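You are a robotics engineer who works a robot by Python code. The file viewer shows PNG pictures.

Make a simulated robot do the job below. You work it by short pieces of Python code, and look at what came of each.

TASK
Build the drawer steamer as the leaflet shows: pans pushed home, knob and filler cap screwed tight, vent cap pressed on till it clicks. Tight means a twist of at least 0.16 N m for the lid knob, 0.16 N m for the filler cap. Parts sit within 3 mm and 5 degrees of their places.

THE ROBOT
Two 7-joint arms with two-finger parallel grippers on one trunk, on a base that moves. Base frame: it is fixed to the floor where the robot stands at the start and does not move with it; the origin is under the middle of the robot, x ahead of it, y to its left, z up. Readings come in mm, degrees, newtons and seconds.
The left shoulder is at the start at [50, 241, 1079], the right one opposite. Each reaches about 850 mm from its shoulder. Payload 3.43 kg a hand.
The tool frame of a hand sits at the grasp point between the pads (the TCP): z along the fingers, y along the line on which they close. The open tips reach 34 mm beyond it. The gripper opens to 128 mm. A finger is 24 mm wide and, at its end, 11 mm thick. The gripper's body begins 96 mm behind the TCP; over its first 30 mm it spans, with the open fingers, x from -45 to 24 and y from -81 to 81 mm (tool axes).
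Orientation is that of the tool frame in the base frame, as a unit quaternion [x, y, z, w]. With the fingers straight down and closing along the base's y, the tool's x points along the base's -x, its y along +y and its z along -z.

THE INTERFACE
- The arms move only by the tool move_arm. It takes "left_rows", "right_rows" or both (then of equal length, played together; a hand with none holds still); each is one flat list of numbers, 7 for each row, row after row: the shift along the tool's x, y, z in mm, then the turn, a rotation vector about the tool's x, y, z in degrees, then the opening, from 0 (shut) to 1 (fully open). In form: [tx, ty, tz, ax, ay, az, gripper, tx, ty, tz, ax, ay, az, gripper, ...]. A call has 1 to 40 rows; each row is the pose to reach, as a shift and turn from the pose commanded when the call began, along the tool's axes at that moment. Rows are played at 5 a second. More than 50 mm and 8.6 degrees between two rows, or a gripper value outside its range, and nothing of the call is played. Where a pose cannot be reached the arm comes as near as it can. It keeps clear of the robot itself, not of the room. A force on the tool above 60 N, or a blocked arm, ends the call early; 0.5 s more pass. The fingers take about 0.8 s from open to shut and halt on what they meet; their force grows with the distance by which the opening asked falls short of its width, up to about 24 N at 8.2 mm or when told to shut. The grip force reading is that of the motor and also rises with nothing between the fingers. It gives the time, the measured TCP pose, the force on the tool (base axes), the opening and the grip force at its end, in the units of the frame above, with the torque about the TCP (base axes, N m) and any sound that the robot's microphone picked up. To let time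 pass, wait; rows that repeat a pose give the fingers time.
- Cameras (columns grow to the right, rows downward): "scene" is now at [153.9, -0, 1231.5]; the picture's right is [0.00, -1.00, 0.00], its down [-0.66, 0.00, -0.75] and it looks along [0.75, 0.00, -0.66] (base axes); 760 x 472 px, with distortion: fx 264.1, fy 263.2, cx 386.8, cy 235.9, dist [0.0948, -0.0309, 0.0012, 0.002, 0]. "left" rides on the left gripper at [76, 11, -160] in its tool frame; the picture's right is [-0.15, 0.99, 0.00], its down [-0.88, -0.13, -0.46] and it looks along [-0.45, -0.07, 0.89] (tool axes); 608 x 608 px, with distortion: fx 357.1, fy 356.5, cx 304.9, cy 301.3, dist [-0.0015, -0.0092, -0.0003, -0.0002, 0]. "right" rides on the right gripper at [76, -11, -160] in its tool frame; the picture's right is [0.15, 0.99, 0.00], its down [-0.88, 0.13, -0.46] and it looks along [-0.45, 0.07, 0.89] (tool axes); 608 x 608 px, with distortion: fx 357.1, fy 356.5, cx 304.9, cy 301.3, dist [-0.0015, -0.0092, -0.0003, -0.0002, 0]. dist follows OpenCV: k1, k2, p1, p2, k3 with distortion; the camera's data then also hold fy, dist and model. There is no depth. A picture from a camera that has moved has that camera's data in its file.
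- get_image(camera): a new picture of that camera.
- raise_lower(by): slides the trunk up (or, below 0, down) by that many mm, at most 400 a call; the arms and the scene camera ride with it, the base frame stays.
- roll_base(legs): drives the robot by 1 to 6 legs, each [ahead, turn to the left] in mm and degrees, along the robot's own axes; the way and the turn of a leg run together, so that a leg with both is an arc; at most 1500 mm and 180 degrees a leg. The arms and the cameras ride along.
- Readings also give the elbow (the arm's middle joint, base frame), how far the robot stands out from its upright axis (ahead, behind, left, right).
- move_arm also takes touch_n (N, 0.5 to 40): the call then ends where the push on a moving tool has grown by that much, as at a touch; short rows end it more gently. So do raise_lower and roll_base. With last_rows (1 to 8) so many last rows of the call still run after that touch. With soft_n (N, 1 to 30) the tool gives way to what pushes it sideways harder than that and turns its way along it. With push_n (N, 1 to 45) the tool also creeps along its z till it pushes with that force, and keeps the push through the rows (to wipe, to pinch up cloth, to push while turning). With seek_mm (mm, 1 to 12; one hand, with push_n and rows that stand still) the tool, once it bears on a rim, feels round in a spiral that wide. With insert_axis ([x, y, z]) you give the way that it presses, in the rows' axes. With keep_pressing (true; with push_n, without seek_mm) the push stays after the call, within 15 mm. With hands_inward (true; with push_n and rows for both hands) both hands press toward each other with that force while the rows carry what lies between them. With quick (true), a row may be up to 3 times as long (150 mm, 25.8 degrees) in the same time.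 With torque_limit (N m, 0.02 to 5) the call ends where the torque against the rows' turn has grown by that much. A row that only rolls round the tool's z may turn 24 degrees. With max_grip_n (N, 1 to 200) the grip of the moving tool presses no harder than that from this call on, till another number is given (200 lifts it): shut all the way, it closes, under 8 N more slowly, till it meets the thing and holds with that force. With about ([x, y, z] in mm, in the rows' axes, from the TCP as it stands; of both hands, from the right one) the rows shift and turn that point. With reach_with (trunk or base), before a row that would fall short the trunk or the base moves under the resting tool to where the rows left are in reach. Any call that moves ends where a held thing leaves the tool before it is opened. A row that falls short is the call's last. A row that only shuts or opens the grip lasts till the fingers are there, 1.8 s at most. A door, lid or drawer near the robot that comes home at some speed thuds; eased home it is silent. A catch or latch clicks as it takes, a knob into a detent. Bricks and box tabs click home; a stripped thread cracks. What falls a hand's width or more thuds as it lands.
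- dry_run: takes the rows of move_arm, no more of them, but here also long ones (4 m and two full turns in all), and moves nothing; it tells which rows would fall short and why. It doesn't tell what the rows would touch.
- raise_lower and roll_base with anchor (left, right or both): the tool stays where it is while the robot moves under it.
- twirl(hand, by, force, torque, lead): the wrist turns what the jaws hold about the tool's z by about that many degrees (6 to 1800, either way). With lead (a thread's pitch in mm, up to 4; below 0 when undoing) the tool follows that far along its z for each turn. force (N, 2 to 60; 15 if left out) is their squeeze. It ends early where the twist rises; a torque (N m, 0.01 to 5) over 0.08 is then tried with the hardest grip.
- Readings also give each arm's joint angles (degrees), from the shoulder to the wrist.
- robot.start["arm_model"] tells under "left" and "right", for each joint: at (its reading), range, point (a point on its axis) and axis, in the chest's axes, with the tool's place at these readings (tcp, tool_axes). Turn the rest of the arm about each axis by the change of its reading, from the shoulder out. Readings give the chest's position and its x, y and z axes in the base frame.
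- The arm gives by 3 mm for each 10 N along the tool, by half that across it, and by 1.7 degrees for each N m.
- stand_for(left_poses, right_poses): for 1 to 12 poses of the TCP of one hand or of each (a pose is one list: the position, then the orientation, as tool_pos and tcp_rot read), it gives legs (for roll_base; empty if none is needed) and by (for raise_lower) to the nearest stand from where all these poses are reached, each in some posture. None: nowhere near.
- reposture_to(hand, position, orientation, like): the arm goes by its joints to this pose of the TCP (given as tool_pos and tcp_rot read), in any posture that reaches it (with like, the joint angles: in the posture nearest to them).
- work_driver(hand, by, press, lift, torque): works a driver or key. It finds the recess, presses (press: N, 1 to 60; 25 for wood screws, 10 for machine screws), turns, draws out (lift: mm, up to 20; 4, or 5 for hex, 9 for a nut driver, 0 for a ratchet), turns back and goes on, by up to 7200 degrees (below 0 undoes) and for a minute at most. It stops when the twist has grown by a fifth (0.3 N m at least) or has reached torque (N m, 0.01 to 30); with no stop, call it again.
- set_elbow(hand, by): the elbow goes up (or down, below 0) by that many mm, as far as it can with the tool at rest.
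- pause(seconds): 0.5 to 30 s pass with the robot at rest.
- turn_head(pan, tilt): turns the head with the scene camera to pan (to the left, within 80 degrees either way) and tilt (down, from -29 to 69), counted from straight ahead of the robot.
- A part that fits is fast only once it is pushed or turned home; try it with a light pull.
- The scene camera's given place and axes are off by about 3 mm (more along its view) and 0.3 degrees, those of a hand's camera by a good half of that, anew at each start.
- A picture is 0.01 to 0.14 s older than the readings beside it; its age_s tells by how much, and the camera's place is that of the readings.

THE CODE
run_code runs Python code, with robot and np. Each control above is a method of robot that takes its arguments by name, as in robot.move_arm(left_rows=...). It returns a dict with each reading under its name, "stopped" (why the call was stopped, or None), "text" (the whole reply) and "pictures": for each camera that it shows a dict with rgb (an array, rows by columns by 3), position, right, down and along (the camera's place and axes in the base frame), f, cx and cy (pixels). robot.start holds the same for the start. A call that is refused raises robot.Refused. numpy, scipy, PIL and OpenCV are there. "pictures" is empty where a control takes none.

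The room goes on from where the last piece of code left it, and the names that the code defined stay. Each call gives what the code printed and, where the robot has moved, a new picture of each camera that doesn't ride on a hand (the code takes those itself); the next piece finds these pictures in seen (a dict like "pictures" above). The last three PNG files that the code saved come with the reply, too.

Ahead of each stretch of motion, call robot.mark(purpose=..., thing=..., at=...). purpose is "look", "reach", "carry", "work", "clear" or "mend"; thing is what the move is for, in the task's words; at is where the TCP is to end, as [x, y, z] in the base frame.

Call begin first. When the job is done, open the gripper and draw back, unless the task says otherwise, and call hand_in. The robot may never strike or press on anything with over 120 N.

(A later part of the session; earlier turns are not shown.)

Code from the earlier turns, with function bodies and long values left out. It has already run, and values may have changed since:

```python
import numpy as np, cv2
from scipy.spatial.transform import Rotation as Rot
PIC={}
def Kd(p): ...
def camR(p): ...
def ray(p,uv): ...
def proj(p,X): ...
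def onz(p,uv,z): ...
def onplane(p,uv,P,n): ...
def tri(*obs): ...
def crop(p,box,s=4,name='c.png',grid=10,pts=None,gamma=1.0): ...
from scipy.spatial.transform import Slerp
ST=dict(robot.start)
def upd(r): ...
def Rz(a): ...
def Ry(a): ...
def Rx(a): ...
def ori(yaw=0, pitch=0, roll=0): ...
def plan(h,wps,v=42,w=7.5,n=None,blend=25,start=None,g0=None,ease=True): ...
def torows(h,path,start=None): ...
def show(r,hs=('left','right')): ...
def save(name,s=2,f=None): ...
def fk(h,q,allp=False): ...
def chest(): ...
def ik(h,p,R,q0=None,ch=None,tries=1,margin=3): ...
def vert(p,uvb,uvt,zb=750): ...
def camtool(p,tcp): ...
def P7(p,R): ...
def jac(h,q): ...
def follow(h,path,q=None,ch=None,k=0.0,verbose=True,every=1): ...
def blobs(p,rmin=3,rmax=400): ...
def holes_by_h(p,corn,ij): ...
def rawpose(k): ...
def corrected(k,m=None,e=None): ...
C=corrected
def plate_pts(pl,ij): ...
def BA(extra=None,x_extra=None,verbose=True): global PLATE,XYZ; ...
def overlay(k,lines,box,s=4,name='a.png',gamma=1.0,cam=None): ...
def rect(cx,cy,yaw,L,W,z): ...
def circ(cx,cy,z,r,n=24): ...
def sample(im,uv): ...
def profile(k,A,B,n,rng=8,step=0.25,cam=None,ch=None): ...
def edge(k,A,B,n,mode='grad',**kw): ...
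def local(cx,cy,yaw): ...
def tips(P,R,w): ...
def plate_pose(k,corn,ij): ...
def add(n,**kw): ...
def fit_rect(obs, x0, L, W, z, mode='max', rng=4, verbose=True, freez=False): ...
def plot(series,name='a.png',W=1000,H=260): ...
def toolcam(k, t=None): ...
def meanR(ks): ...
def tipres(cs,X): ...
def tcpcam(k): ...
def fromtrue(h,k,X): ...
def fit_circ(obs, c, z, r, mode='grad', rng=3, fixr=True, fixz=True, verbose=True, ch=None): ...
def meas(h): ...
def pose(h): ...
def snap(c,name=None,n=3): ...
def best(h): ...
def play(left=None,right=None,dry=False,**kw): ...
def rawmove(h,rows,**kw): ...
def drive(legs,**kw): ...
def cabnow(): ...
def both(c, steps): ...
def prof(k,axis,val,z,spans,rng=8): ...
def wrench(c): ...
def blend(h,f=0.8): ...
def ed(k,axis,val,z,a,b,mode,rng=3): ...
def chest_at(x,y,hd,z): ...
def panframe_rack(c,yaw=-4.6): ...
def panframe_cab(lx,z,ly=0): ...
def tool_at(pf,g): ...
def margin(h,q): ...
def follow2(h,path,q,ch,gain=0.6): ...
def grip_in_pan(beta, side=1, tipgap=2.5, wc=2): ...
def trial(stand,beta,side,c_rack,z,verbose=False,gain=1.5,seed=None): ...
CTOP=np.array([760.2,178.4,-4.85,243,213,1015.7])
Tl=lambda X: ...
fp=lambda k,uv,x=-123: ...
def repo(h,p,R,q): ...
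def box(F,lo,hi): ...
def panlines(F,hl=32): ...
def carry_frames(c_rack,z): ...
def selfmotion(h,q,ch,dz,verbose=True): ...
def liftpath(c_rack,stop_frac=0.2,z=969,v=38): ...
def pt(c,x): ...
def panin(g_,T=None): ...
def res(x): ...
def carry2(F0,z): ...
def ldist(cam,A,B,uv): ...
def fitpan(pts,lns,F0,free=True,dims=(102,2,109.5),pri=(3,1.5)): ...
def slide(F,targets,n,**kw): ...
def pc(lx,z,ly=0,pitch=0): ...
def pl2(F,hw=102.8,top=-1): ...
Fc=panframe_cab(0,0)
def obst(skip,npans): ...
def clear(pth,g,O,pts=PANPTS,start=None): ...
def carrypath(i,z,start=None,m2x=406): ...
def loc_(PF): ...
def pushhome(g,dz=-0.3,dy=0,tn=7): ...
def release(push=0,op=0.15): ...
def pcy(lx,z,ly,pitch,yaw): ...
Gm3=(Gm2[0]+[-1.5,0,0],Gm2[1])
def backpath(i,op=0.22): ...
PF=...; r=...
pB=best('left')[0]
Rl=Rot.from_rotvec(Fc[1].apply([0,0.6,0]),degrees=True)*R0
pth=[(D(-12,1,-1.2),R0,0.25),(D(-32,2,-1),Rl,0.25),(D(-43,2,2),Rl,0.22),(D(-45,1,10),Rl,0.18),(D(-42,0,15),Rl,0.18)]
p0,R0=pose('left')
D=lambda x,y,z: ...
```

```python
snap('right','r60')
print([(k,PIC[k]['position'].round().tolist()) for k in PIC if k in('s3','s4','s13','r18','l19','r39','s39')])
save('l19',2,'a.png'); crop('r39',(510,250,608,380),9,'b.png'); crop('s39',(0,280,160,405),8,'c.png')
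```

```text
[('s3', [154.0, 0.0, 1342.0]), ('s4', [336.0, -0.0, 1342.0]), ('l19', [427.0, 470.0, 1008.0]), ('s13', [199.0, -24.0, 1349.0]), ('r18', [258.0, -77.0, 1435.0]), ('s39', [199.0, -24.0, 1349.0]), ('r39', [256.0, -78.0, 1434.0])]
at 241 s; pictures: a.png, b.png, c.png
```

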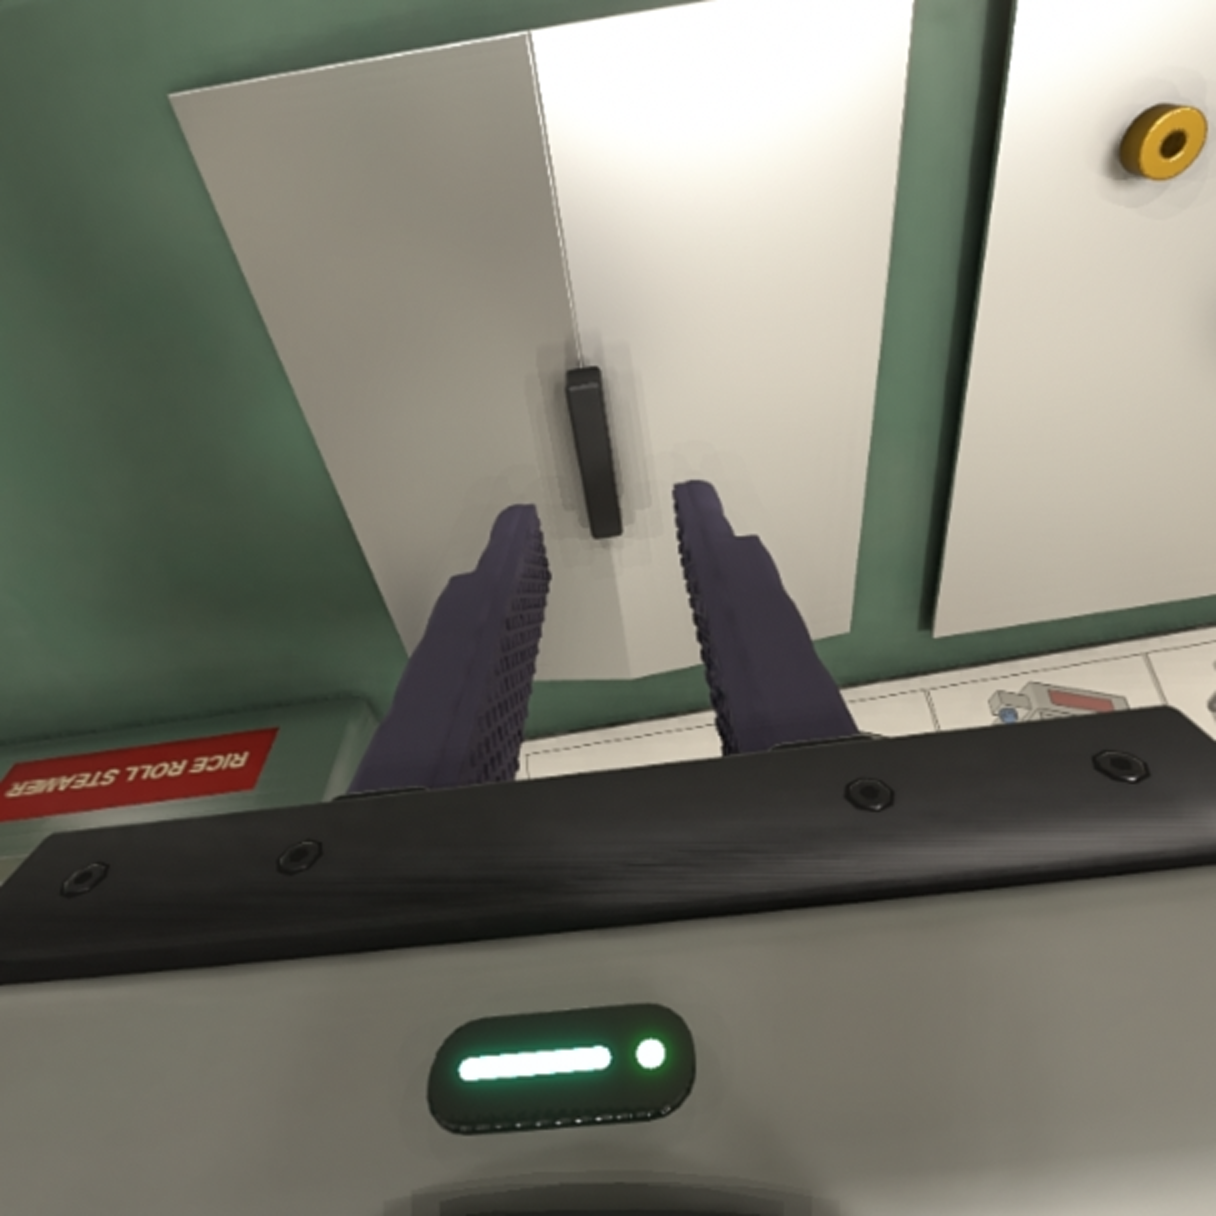

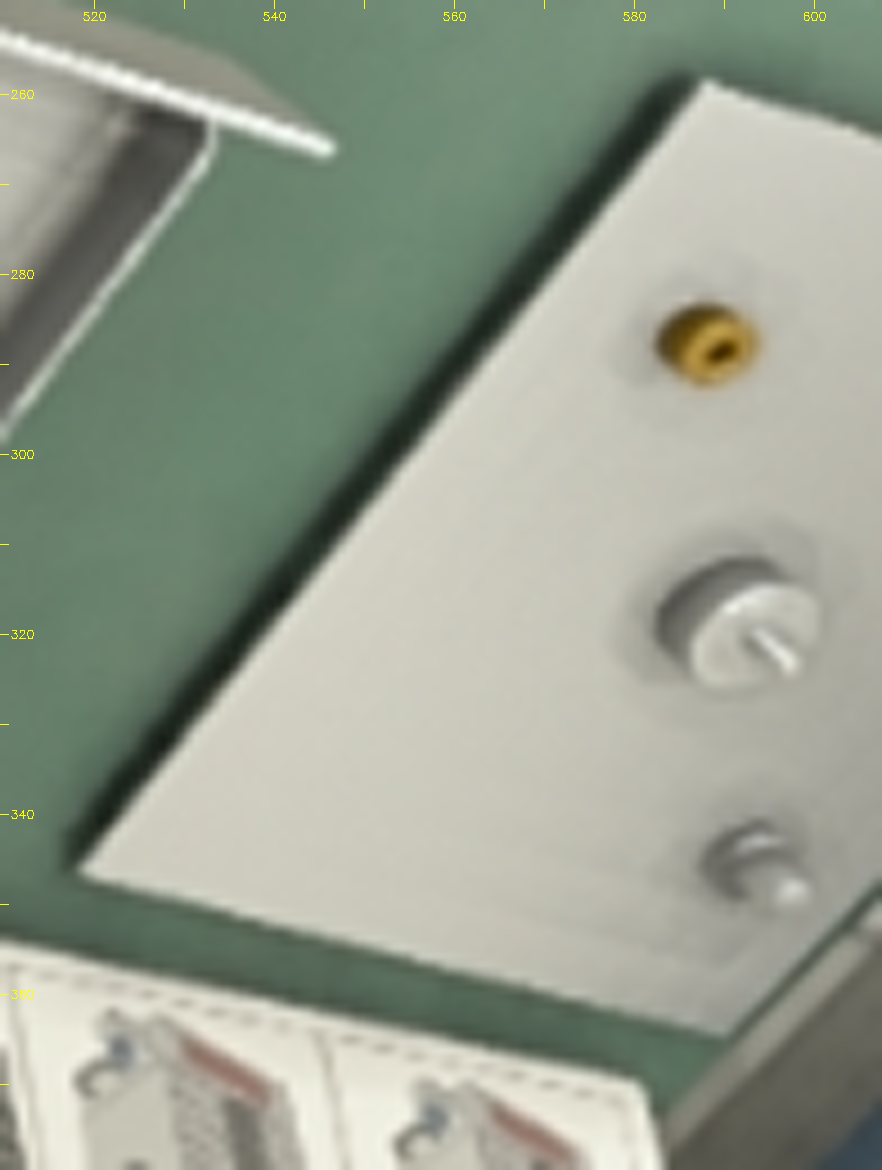

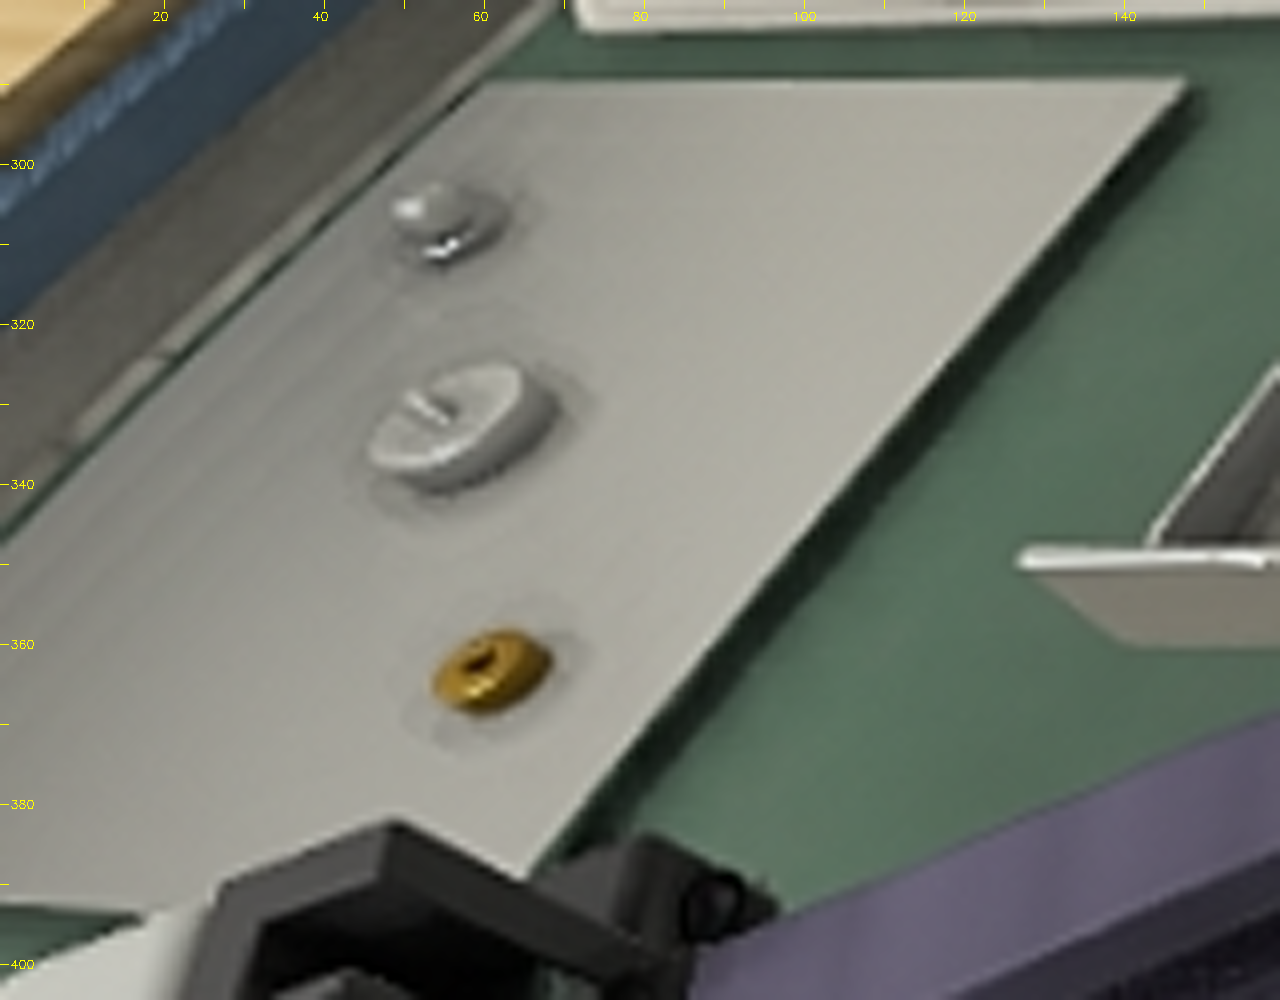

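```python
save('s3',2,'a.png'); save('s4',2,'b.png')
S,Rr=C('s39'),C('r39')
for n,a,b in(('stud top',(51.5,329.3),(597.3,323.3)),('boss top',(55.5,331.7),(593,320)),('nipple top',(51,305.8),(597.3,348.3)),('socket hole',(59.5,362),(589.5,288.5)),('BR',(148,289.3),(518,346.3)),('BL',(60,289.7),(590.3,364.5))): print(n,tri((S,a),(Rr,b)))
```

```text
stud top (array([557.8, 679. , 796.9]), [1.3, 1.3])
boss top (array([554.5, 670.7, 791.8]), [0.3, 0.3])
nipple top (array([625.4, 737.7, 789.9]), [0.6, 0.6])
socket hole (array([482.1, 601.7, 798.5]), [0.2, 0.2])
BR (array([668.4, 556.3, 779.7]), [0.1, 0.1])
BL (array([679.2, 764.6, 782.6]), [0.6, 0.6])
at 241 s; pictures: a.png, b.png
```

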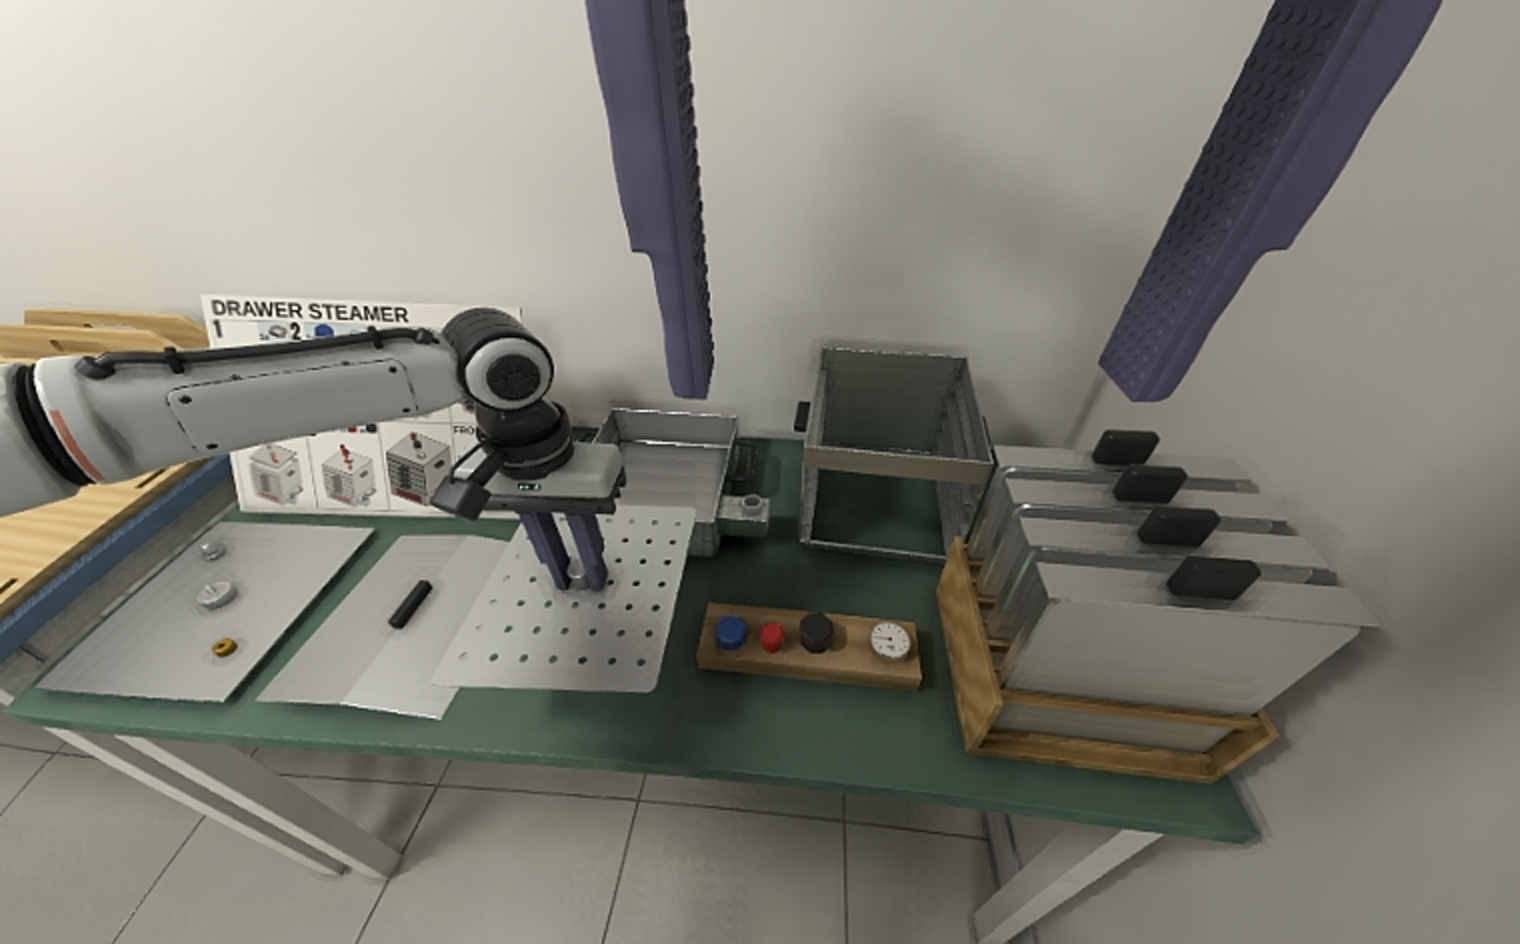

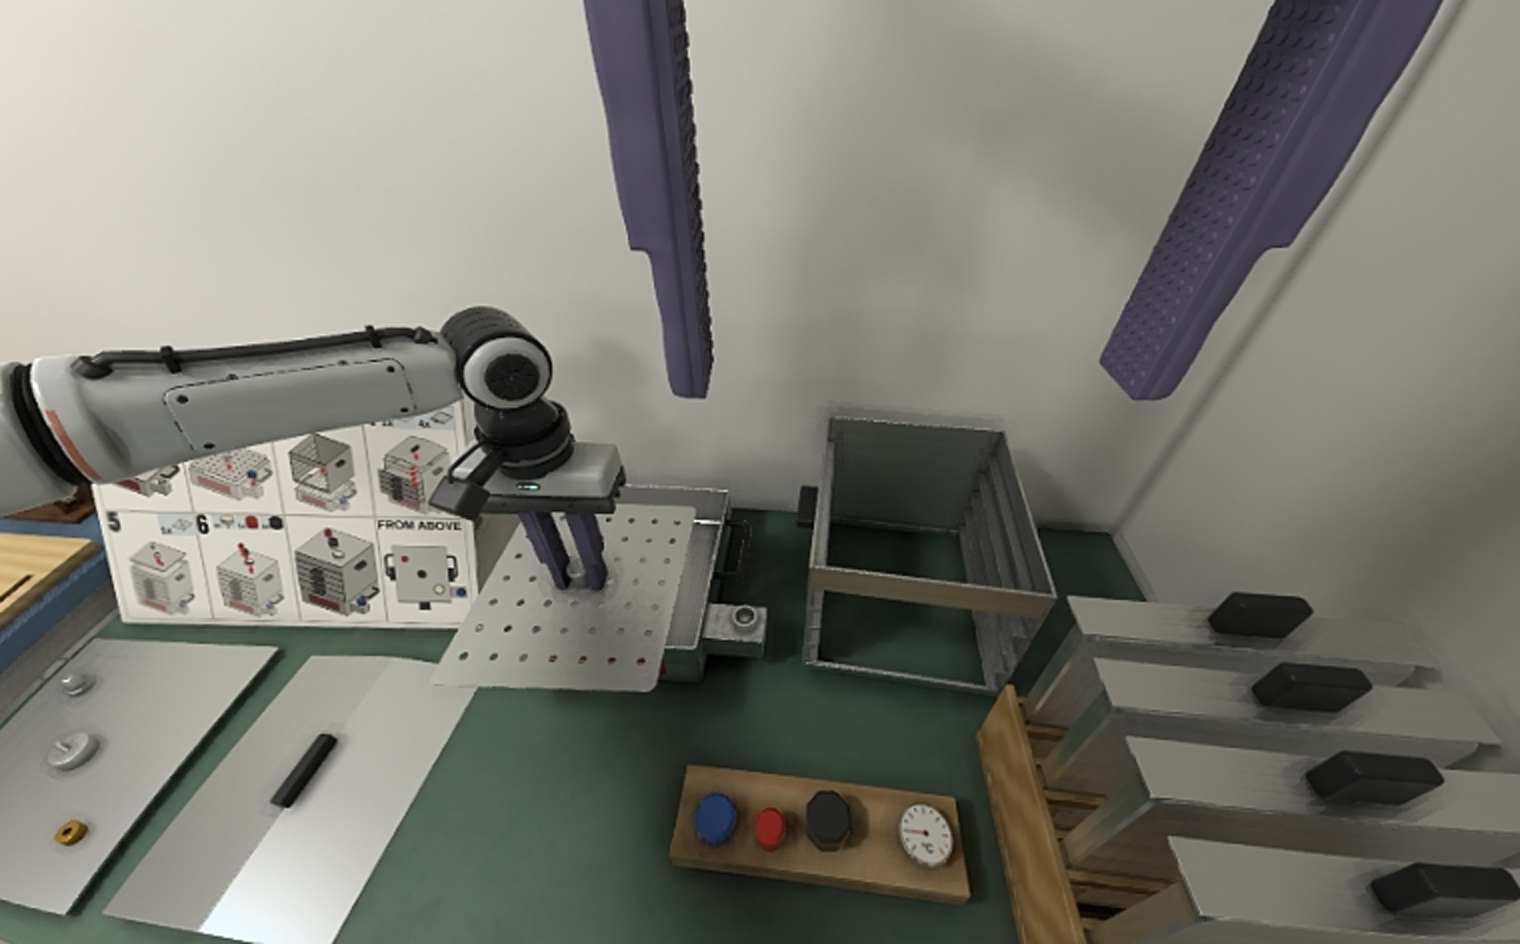

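```python
Lc_=local(*CTOP[:3])
TG={'lidpick':(562,685,805),'lidhigh':(620,480,1090),'lidplace':Lc_(0,0,1056),'lidover':Lc_(0,0,1085),'gauge':(481,-131,828),'gaugeover':Lc_(-68,-71,1120),'vent':(497,2,828),'ventover':Lc_(72,64,1095),'knob':(497,-48,828)}
def fam(p,R,ch,q0):
    e,q=ik('left',p,R,q0=q0,ch=ch)[0]; return e,q
for st in[(200,-24,-3.4),(200,30,-5),(200,60,-10),(195,100,-15)]:
    for z in(1196,1229):
        ch=chest_at(*st,z); s=''
        for k,p in TG.items():
            e,q=fam(p,ori(-4.85),ch,[100,60,-90,70,130,-80,100]); s+=f'\n   {k} e{e:.0f} {q.round().astype(int).tolist()} m{margin("left",q).min():.0f}'
        print(st,z,s)
```

```text
(200, -24, -3.4) 1196 
   lidpick e0 [71, 79, -105, 45, 113, -64, -41] m42
   lidhigh e0 [129, 81, -110, 89, 95, -108, 6] m7
   lidplace e0 [104, 36, -96, 76, 101, -96, 38] m19
   lidover e0 [107, 35, -94, 73, 102, -99, 37] m16
   gauge e0 [69, -3, -97, 99, 68, -88, 102] m20
   gaugeover e0 [115, 34, -96, 89, 110, -98, 54] m17
   vent e0 [78, 21, -105, 120, 70, -79, 101] m24
   ventover e0 [104, 24, -91, 38, 94, -103, 13] m12
   knob e0 [76, 12, -103, 112, 71, -81, 102] m32
(200, -24, -3.4) 1229 
   lidpick e0 [64, 75, -104, 39, 119, -60, -44] m37
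   lidhigh e0 [119, 84, -105, 91, 94, -104, 6] m11
   lidplace e0 [101, 37, -96, 77, 98, -93, 39] m22
   lidover e0 [104, 36, -96, 76, 100, -95, 38] m20
   gauge e0 [61, -2, -95, 96, 61, -89, 98] m21
   gaugeover e0 [125, 32, -117, 92, 119, -84, 50] m30
   vent e0 [72, 21, -106, 116, 65, -78, 99] m28
   ventover e0 [102, 27, -95, 43, 97, -98, 15] m17
   knob e0 [71, 12, -104, 109, 66, -80, 100] m35
(200, 30, -5) 1196 
   lidpick e0 [74, 88, -106, 66, 104, -61, -26] m41
   lidhigh e0 [138, 82, -120, 98, 99, -107, 16] m8
   lidplace e0 [103, 32, -94, 76, 100, -96, 44] m19
   lidover e0 [107, 31, -95, 74, 103, -98, 43] m17
   gauge e0 [66, -11, -94, 88, 67, -89, 100] m12
   gaugeover e0 [115, 28, -96, 87, 112, -97, 59] m18
   vent e0 [76, 13, -103, 113, 71, -81, 103] m31
   ventover e0 [103, 23, -90, 42, 95, -103, 20] m12
   knob e0 [67, 5, -95, 104, 67, -89, 100] m26
(200, 30, -5) 1229 
   lidpick e0 [68, 85, -107, 62, 109, -55, -28] m40
   lidhigh e0 [129, 84, -114, 100, 96, -103, 16] m12
   lidplace e0 [101, 33, -97, 77, 100, -92, 44] m23
   lidover e0 [103, 32, -94, 76, 100, -95, 44] m20
   gauge e0 [61, -11, -95, 84, 62, -88, 97] m12
   gaugeover e0 [120, 27, -109, 90, 116, -87, 57] m28
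   vent e0 [71, 13, -104, 110, 66, -80, 102] m34
   ventover e0 [101, 25, -93, 46, 96, -98, 22] m17
   knob e0 [65, 5, -98, 101, 64, -85, 99] m28
(200, 60, -10) 1196 
   lidpick e0 [74, 98, -108, 76, 101, -58, -20] m39
   lidhigh e0 [13, 96, 7, 105, 101, -107, 22] m8
   lidplace e0 [104, 36, -94, 81, 101, -96, 50] m19
   lidover e0 [116, 34, -109, 78, 112, -91, 46] m24
   gauge e0 [72, -12, -98, 84, 73, -84, 103] m11
   gaugeover e0 [117, 30, -99, 90, 113, -95, 64] m20
   vent e0 [75, 12, -102, 111, 71, -82, 107] m33
   ventover e0 [106, 30, -94, 52, 98, -101, 28] m14
   knob e0 [67, 4, -93, 102, 66, -90, 103] m25
(200, 60, -10) 1229 
   lidpick e0 [69, 94, -111, 73, 106, -52, -22] m36
   lidhigh e0 [81, 91, -63, 108, 96, -107, 22] m8
   lidplace e0 [101, 37, -96, 82, 99, -92, 50] m23
   lidover e0 [104, 36, -95, 81, 101, -95, 50] m20
   gauge e0 [62, -11, -94, 81, 63, -87, 99] m12
   gaugeover e0 [124, 29, -114, 92, 119, -84, 61] m31
   vent e0 [71, 12, -103, 108, 66, -80, 106] m35
   ventover e0 [103, 32, -95, 56, 98, -98, 29] m17
   knob e0 [62, 4, -94, 99, 62, -88, 101] m27
(195, 100, -15) 1196 
   lidpick e0 [74, 106, -109, 86, 98, -55, -13] m38
   lidhigh e0 [58, 96, -35, 112, 102, -110, 29] m5
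   lidplace e0 [107, 38, -98, 82, 103, -94, 54] m21
   lidover e0 [117, 36, -109, 80, 112, -91, 51] m24
   gauge e0 [71, -13, -95, 77, 72, -85, 103] m10
   gaugeover e0 [116, 31, -98, 89, 112, -96, 68] m19
   vent e0 [74, 11, -99, 107, 71, -83, 109] m32
   ventover e0 [108, 34, -98, 57, 102, -100, 33] m15
   knob e0 [68, 3, -93, 97, 68, -89, 105] m26
(195, 100, -15) 1229 
   lidpick e0 [69, 102, -113, 83, 102, -48, -14] m34
   lidhigh e0 [87, 96, -69, 114, 98, -107, 29] m8
   lidplace e0 [102, 39, -96, 84, 99, -92, 55] m23
   lidover e0 [106, 38, -98, 83, 102, -94, 54] m21
   gauge e0 [64, -14, -94, 74, 65, -85, 100] m9
   gaugeover e0 [125, 29, -116, 92, 121, -83, 65] m31
   vent e0 [70, 11, -101, 104, 67, -81, 108] m34
   ventover e0 [104, 35, -96, 60, 99, -97, 35] m18
   knob e0 [63, 3, -94, 94, 63, -87, 103] m26
at 241 s; pictures: none, as the robot has not moved
```

```python
DRV=146; fwd=Rz(-3.4).apply([1,0,0]); Rlid=ori(-4)
hov=np.array([556,683,905])-fwd*DRV
p0,R0=pose('left'); a=p0+Fc[1].apply([-35,15,8])
sl=Slerp([0,1],Rot.concatenate([R0,Rlid]))
pth=plan('left',[(a,R0,0.18),([470,450,915],sl(0.55),0.4),(hov,Rlid,0.45)],v=42,w=7.5)
r=play(left=pth,dry=True)
o=follow2('left',pth,ST['left_joint angles'],chest())
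for p,x_ in zip(pth,o): print(p[0],x_[0].round(0),x_[1].round(0),round(x_[2],1))
q,mg=selfmotion('left',o[-1][0],chest(),150); print(q,mg)
```

```text
16 rows: every row is in reach
[568.1 224.6 878.9] [ 11.  20.  18.  68. 106. -86.  -4.] [192. 333. 917.] 0.0
[547.8 239.1 884. ] [  7.  22.  20.  73. 107. -86.  -3.] [173. 343. 916.] 0.0
[532.6 267.2 889.1] [  5.  27.  21.  76. 107. -88.  -0.] [164. 369. 926.] 0.0
[522.  298.  893.5] [  5.  33.  20.  77. 106. -90.   1.] [160. 398. 943.] 0.0
[511.5 328.8 897.8] [  4.  40.  20.  78. 105. -92.   1.] [158. 424. 963.] 0.0
[500.9 359.6 902.2] [  3.  46.  20.  78. 104. -94.   1.] [155. 448. 985.] 0.0
[490.4 390.4 906.6] [  2.  52.  19.  78. 103. -95.  -0.] [ 152.  469. 1009.] 0.0
[479.9 421.2 910.9] [  1.  57.  18.  77. 102. -96.  -2.] [ 150.  487. 1034.] 0.0
[469.4 454.  914.1] [  0.  63.  17.  76. 100. -97.  -5.] [ 147.  501. 1060.] 0.0
[459.3 493.4 913.2] [ -0.  68.  15.  73.  99. -97.  -9.] [ 147.  512. 1085.] 0.0
[449.2 534.1 911.5] [ -0.  73.  12.  69.  96. -96. -14.] [ 148.  519. 1107.] 0.0
[439.1 574.8 909.8] [  1.  77.   8.  66.  94. -95. -20.] [ 150.  524. 1126.] 0.0
[429.1 615.6 908.1] [  3.  79.   3.  62.  90. -93. -25.] [ 152.  527. 1141.] 0.0
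[419.1 655.7 906.5] [  7.  81.  -3.  59.  85. -91. -29.] [ 155.  528. 1148.] 0.0
[412.5 682.7 905.4] [ 10.  81.  -6.  56.  81. -90. -32.] [ 158.  528. 1150.] 0.0
[410.3 691.7 905. ] [ 11.  81.  -7.  55.  80. -89. -33.] [ 159.  528. 1151.] 0.0
      [ 12.  82.  -9.  55.  81. -88. -33.] 0
      [ 28.  86. -33.  55.  90. -83. -33.] 24
      [ 49.  87. -57.  55.  94. -82. -33.] 32
      [ 70.  88. -81.  55.  95. -81. -33.] 37
      [  92.   88. -104.   55.   97.  -80.  -33.] 41
      [ 113.   87. -128.   55.   99.  -79.  -33.] 46
      [ 134.   86. -152.   55.  103.  -77.  -34.] 55
      [ 146.   80. -177.   55.  115.  -71.  -36.] 79
      [ 143.   70. -193.   55.  138.  -62.  -43.] 115
      [ 135.   60. -205.   55.  162.  -57.  -53.] 136
      [ 127.   52. -217.   55.  187.  -56.  -65.] 140
      [ 117.   45. -228.   55.  212.  -60.  -76.] 129
      [ 105.   39. -241.   55.  236.  -67.  -84.] 100
      [  93.   35. -255.   55.  258.  -77.  -89.] 55
      [  79.   33. -269.   55.  280.  -89.  -89.] 2
      [  66.   34. -284.   55.  302. -100.  -85.] -48
      [  53.   38. -297.   55.  326. -108.  -77.] -85
      [  42.   44. -310.   55.  349. -112.  -66.] -104
      [  31.   52. -322.   55.  373. -112.  -55.] -104
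      [  21.   60. -335.   55.  397. -107.  -45.] -85
      [  13.   71. -348.   55.  420.  -99.  -37.] -49
      [  12.   81. -367.   55.  440.  -89.  -33.] -2
      [  27.   86. -392.   55.  450.  -84.  -33.] 23
      [  47.   87. -416.   55.  453.  -82.  -33.] 32
      [  69.   88. -440.   55.  455.  -81.  -33.] 37
[  89.4   87.6 -461.7   55.5  457.   -79.9  -33.1] [  23.3   56.1 -314.7   53.5 -293.     2.4   82.3]
at 243 s; pictures: scene
```

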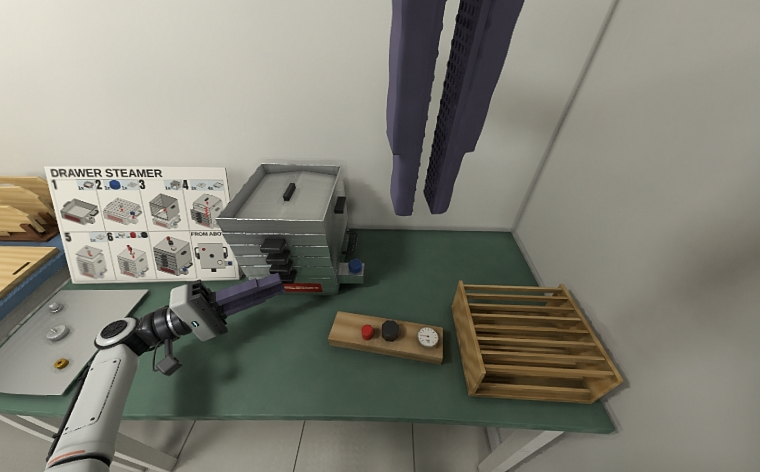

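```python
robot.mark(purpose='reach',thing='lid',at=[562,685,806])
play(left=pth)
print(ST['stands out'])
r=drive([[DRV,0]])
snap('left','l61'); snap('scene','s61'); snap('right','r61')
save('l61',2,'a.png'); save('r61',2,'b.png'); save('s61',2,'c.png')
```

```text
left cmd [410.3 691.7 905. ] best [408.8 691.1 903. ] rot err [0.09, -0.18, -0.03] elbow [158.6, 527.2, 1130.9]
stopped: None t 247.5 base [44.6, -14.0, -3.4] chest [45.0, -13.9, 1194.6]
left tool_pos=[409.3, 692.2, 902.6] tcp_rot=[0.036, 0.999, 0.0, 0.001] wrist_force=[-0.1, 0.5, 0.5] torque=[0.02, 0.0, 0.0] gripper_width=57.5 finger_force=0.0 joint angles=[9.0, 77.3, 3.0, 55.8, 72.8, -92.6, -34.3]
  > left joints allow a turn about the tool's z of: [130.0, -250.0]
[366.0, 280.0, 792.0, 370.0]
stopped: None t 249.1 base [192.3, -23.4, -3.3] chest [190.3, -22.6, 1193.1]
left tool_pos=[550.9, 685.7, 902.5] tcp_rot=[0.032, 0.999, 0.001, 0.001] wrist_force=[0.2, -0.4, 0.2] torque=[0.0, 0.04, 0.01] gripper_width=57.5 finger_force=0.1 joint angles=[9.0, 77.3, 3.0, 55.8, 72.8, -92.7, -34.3]
right tool_pos=[487.3, -61.0, 1283.7] tcp_rot=[-0.045, 0.998, 0.017, 0.043] wrist_force=[-0.8, -0.4, 0.4] torque=[-0.03, 0.01, -0.03] gripper_width=11.9 finger_force=0.1 joint angles=[145.1, 17.5, -90.7, 92.7, -40.3, 98.6, -108.5]
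right moved cmd [ 488.3  -59.  1279.6] best [ 488.2  -60.4 1282.9] [0.44, 0.32, -0.52]
left moved cmd [552.1 684.7 903.5] best [550.6 685.2 902.9] [0.15, -0.16, 0.05]
[366.0, 280.0, 792.0, 370.0]
at 249 s; pictures: scene, a.png, b.png, c.png
```

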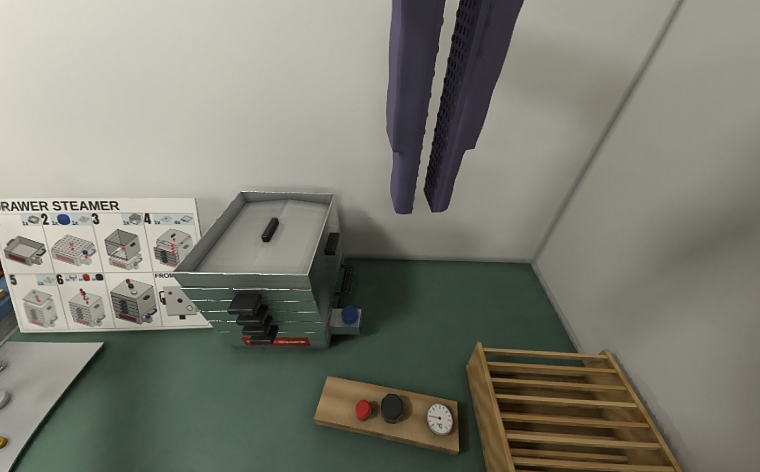

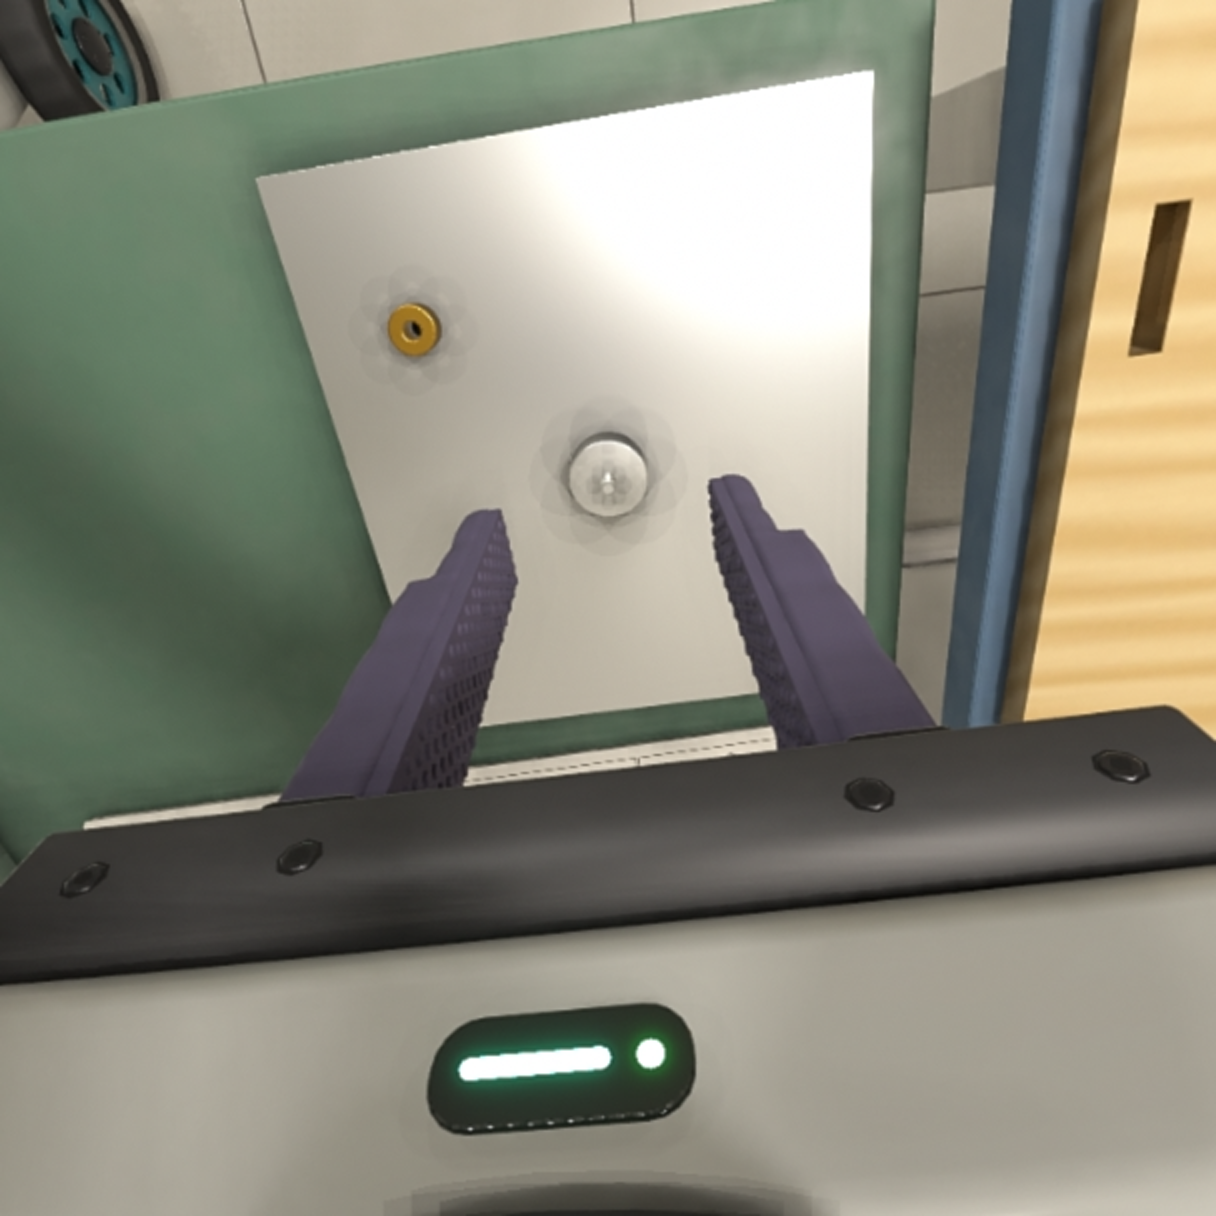

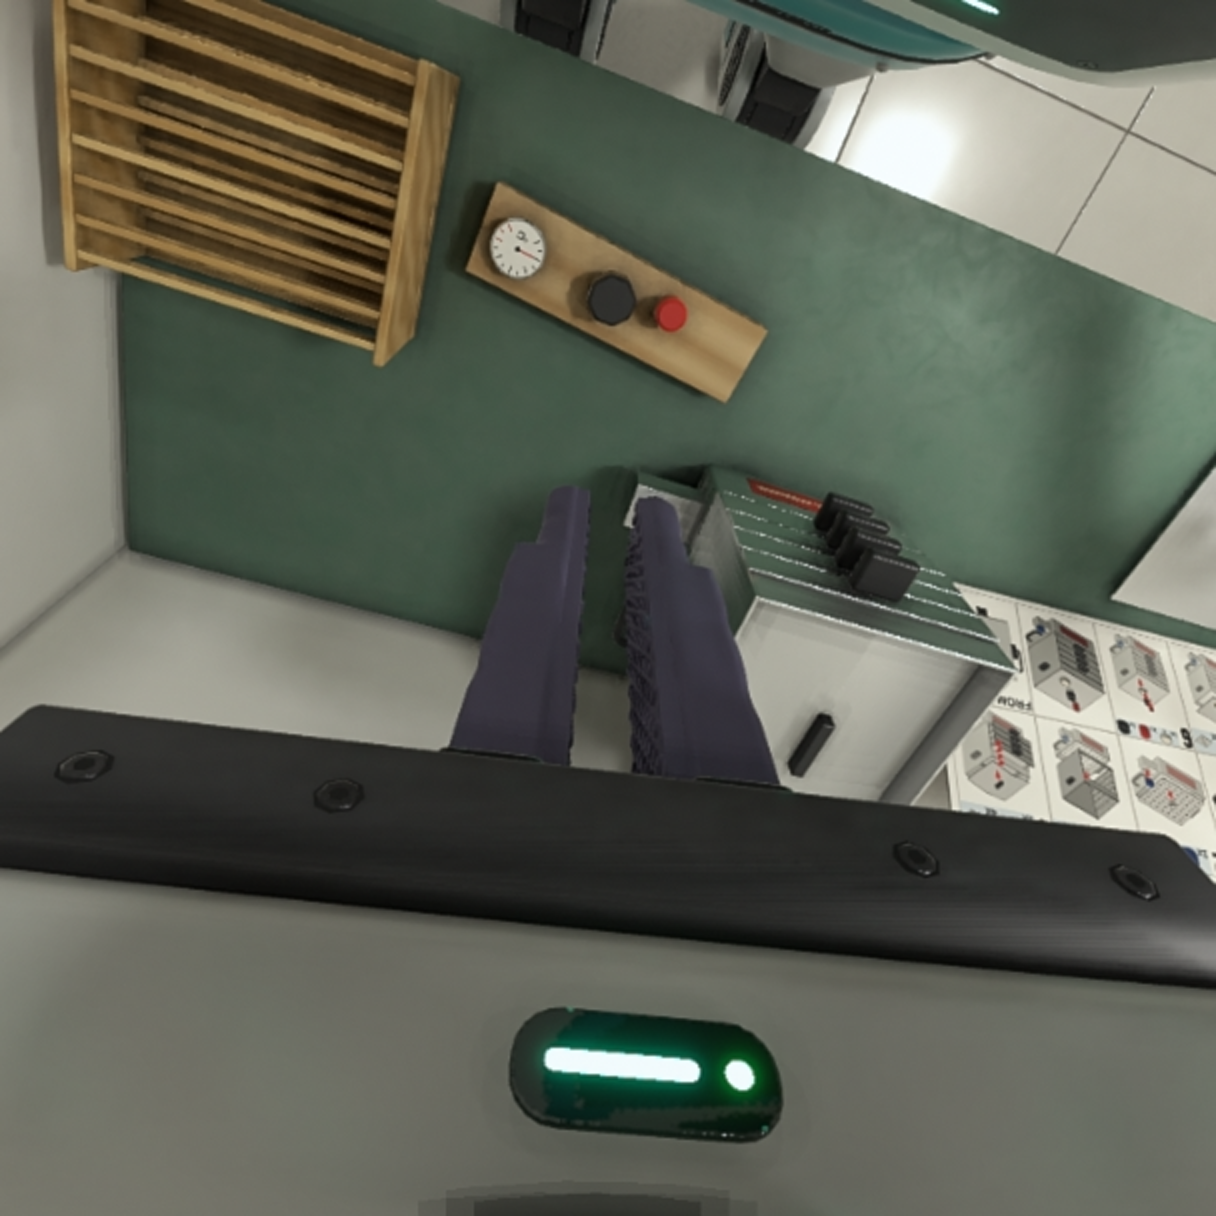

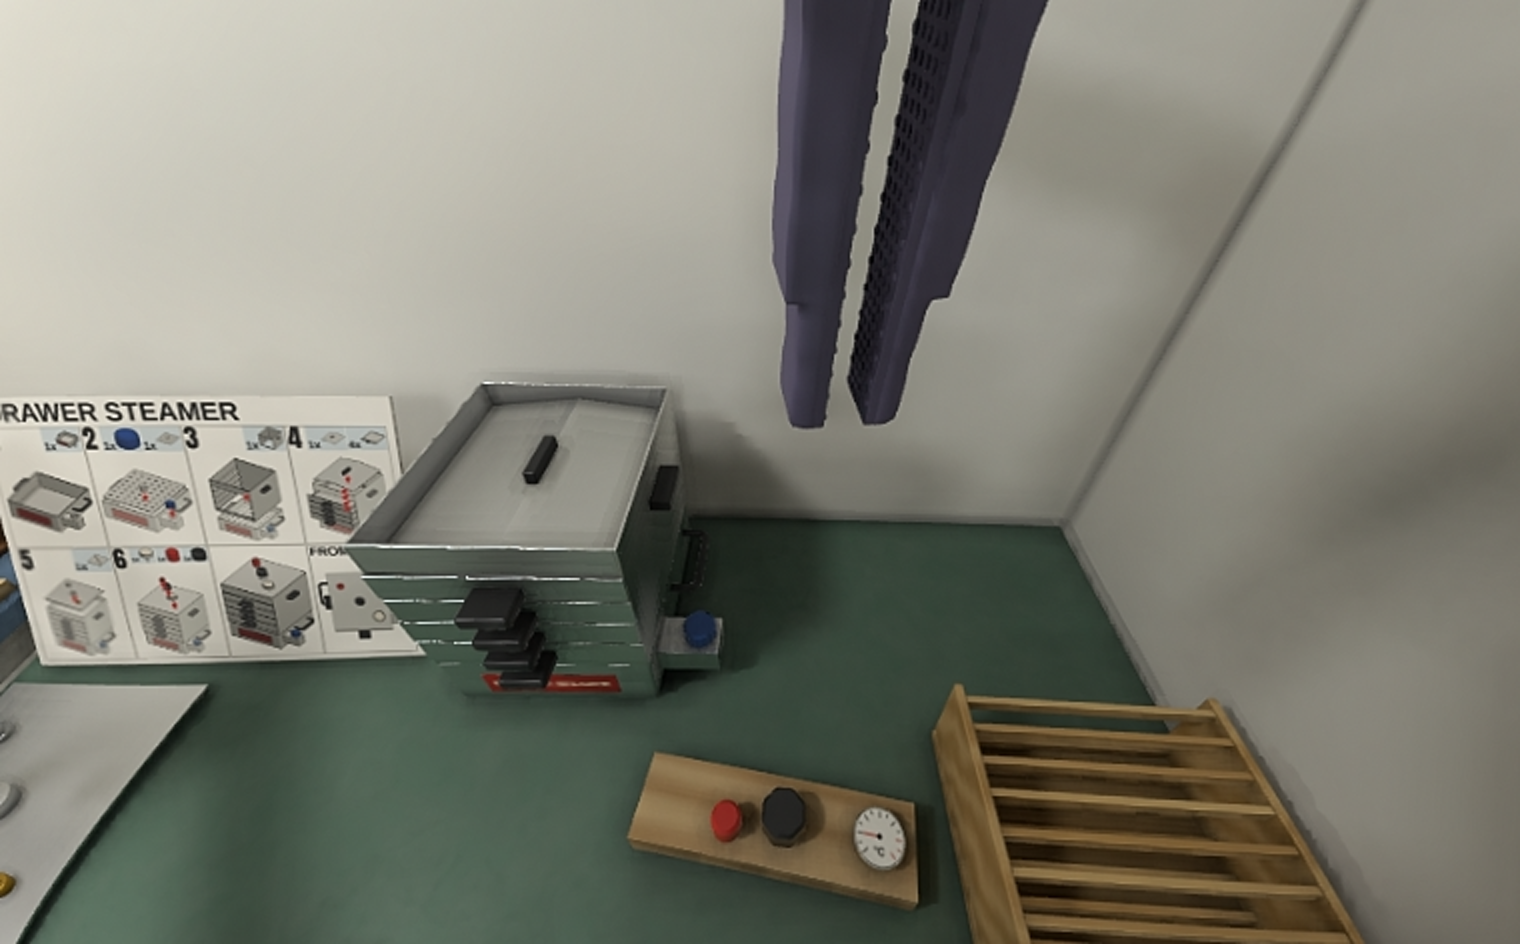

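```python
L61=C('l61')
print('socket',tri((C('l19'),(587,72.5)),(L61,(206.7,164.3))))
print('BR',tri((C('l19'),(467,318.5)),(C('s61'),(104,342)),(C('r61'),(555.5,299.5))))
for z in(767,769,771):
    a,b=onz(L61,(128,88.5),z),onz(L61,(437,35),z); print(z,a,b,np.linalg.norm(a-b))
LID=fit_rect([('l61','F',-95,95),('l61','R',-110,40),('l61','L',-110,60),('l61','B',-50,50),('l19','R',-30,110),('l19','B',-100,-20)],(562,685,-4),246,216,769,mode='grad',freez=True,rng=5)
crop('l61',(270,200,340,275),14,'a.png'); crop('l61',(180,140,235,190),16,'b.png')
CT2=fit_rect([('s61','F',-95,95),('s61','B',-95,95),('s61','R',-110,110),('r61','F',-95,95),('r61','R',-115,-85)],CTOP[:3],243,213,1015.7,mode='max',rng=4); print(CTOP)
overlay('s61',[rect(*CTOP[:3],246,216,1015.7)],(160,180,360,300),6,'c.png')
```

```text
socket (array([491.1, 623.4, 778.8]), [0.4, 0.4])
BR (array([676.8, 567.3, 770.3]), [0.4, 2.2, 2.6])
767 [430.9 582.2 767. ] [445.2 799.6 767. ] 217.84294973562513
769 [431.2 583.  769. ] [445.4 798.9 769. ] 216.3703174869402
771 [431.5 583.8 771. ] [445.6 798.2 771. ] 214.89768523825512
rect [561.19, 682.28, -3.75, 246.87, 216.56, 769.14] [('l61', 'F', -0.0), ('l61', 'F', -0.1), ('l61', 'R', -0.0), ('l61', 'R', -0.0), ('l61', 'L', -0.0), ('l61', 'L', 0.1), ('l61', 'B', 0.1), ('l61', 'B', 0.1), ('l19', 'R', -0.1), ('l19', 'R', 0.1), ('l19', 'B', -0.1), ('l19', 'B', -0.0)]
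rect [760.91, 179.72, -4.92, 243.8, 213.0, 1015.7] [('s61', 'F', 0.2), ('s61', 'F', -0.4), ('s61', 'B', 0.6), ('s61', 'B', -0.4), ('s61', 'R', -0.7), ('s61', 'R', -0.7), ('r61', 'F', 0.3), ('r61', 'F', -0.2), ('r61', 'R', 0.6), ('r61', 'R', 0.7)]
[ 760.2  178.4   -4.8  243.   213.  1015.7]
at 249 s; pictures: a.png, b.png, c.png
```

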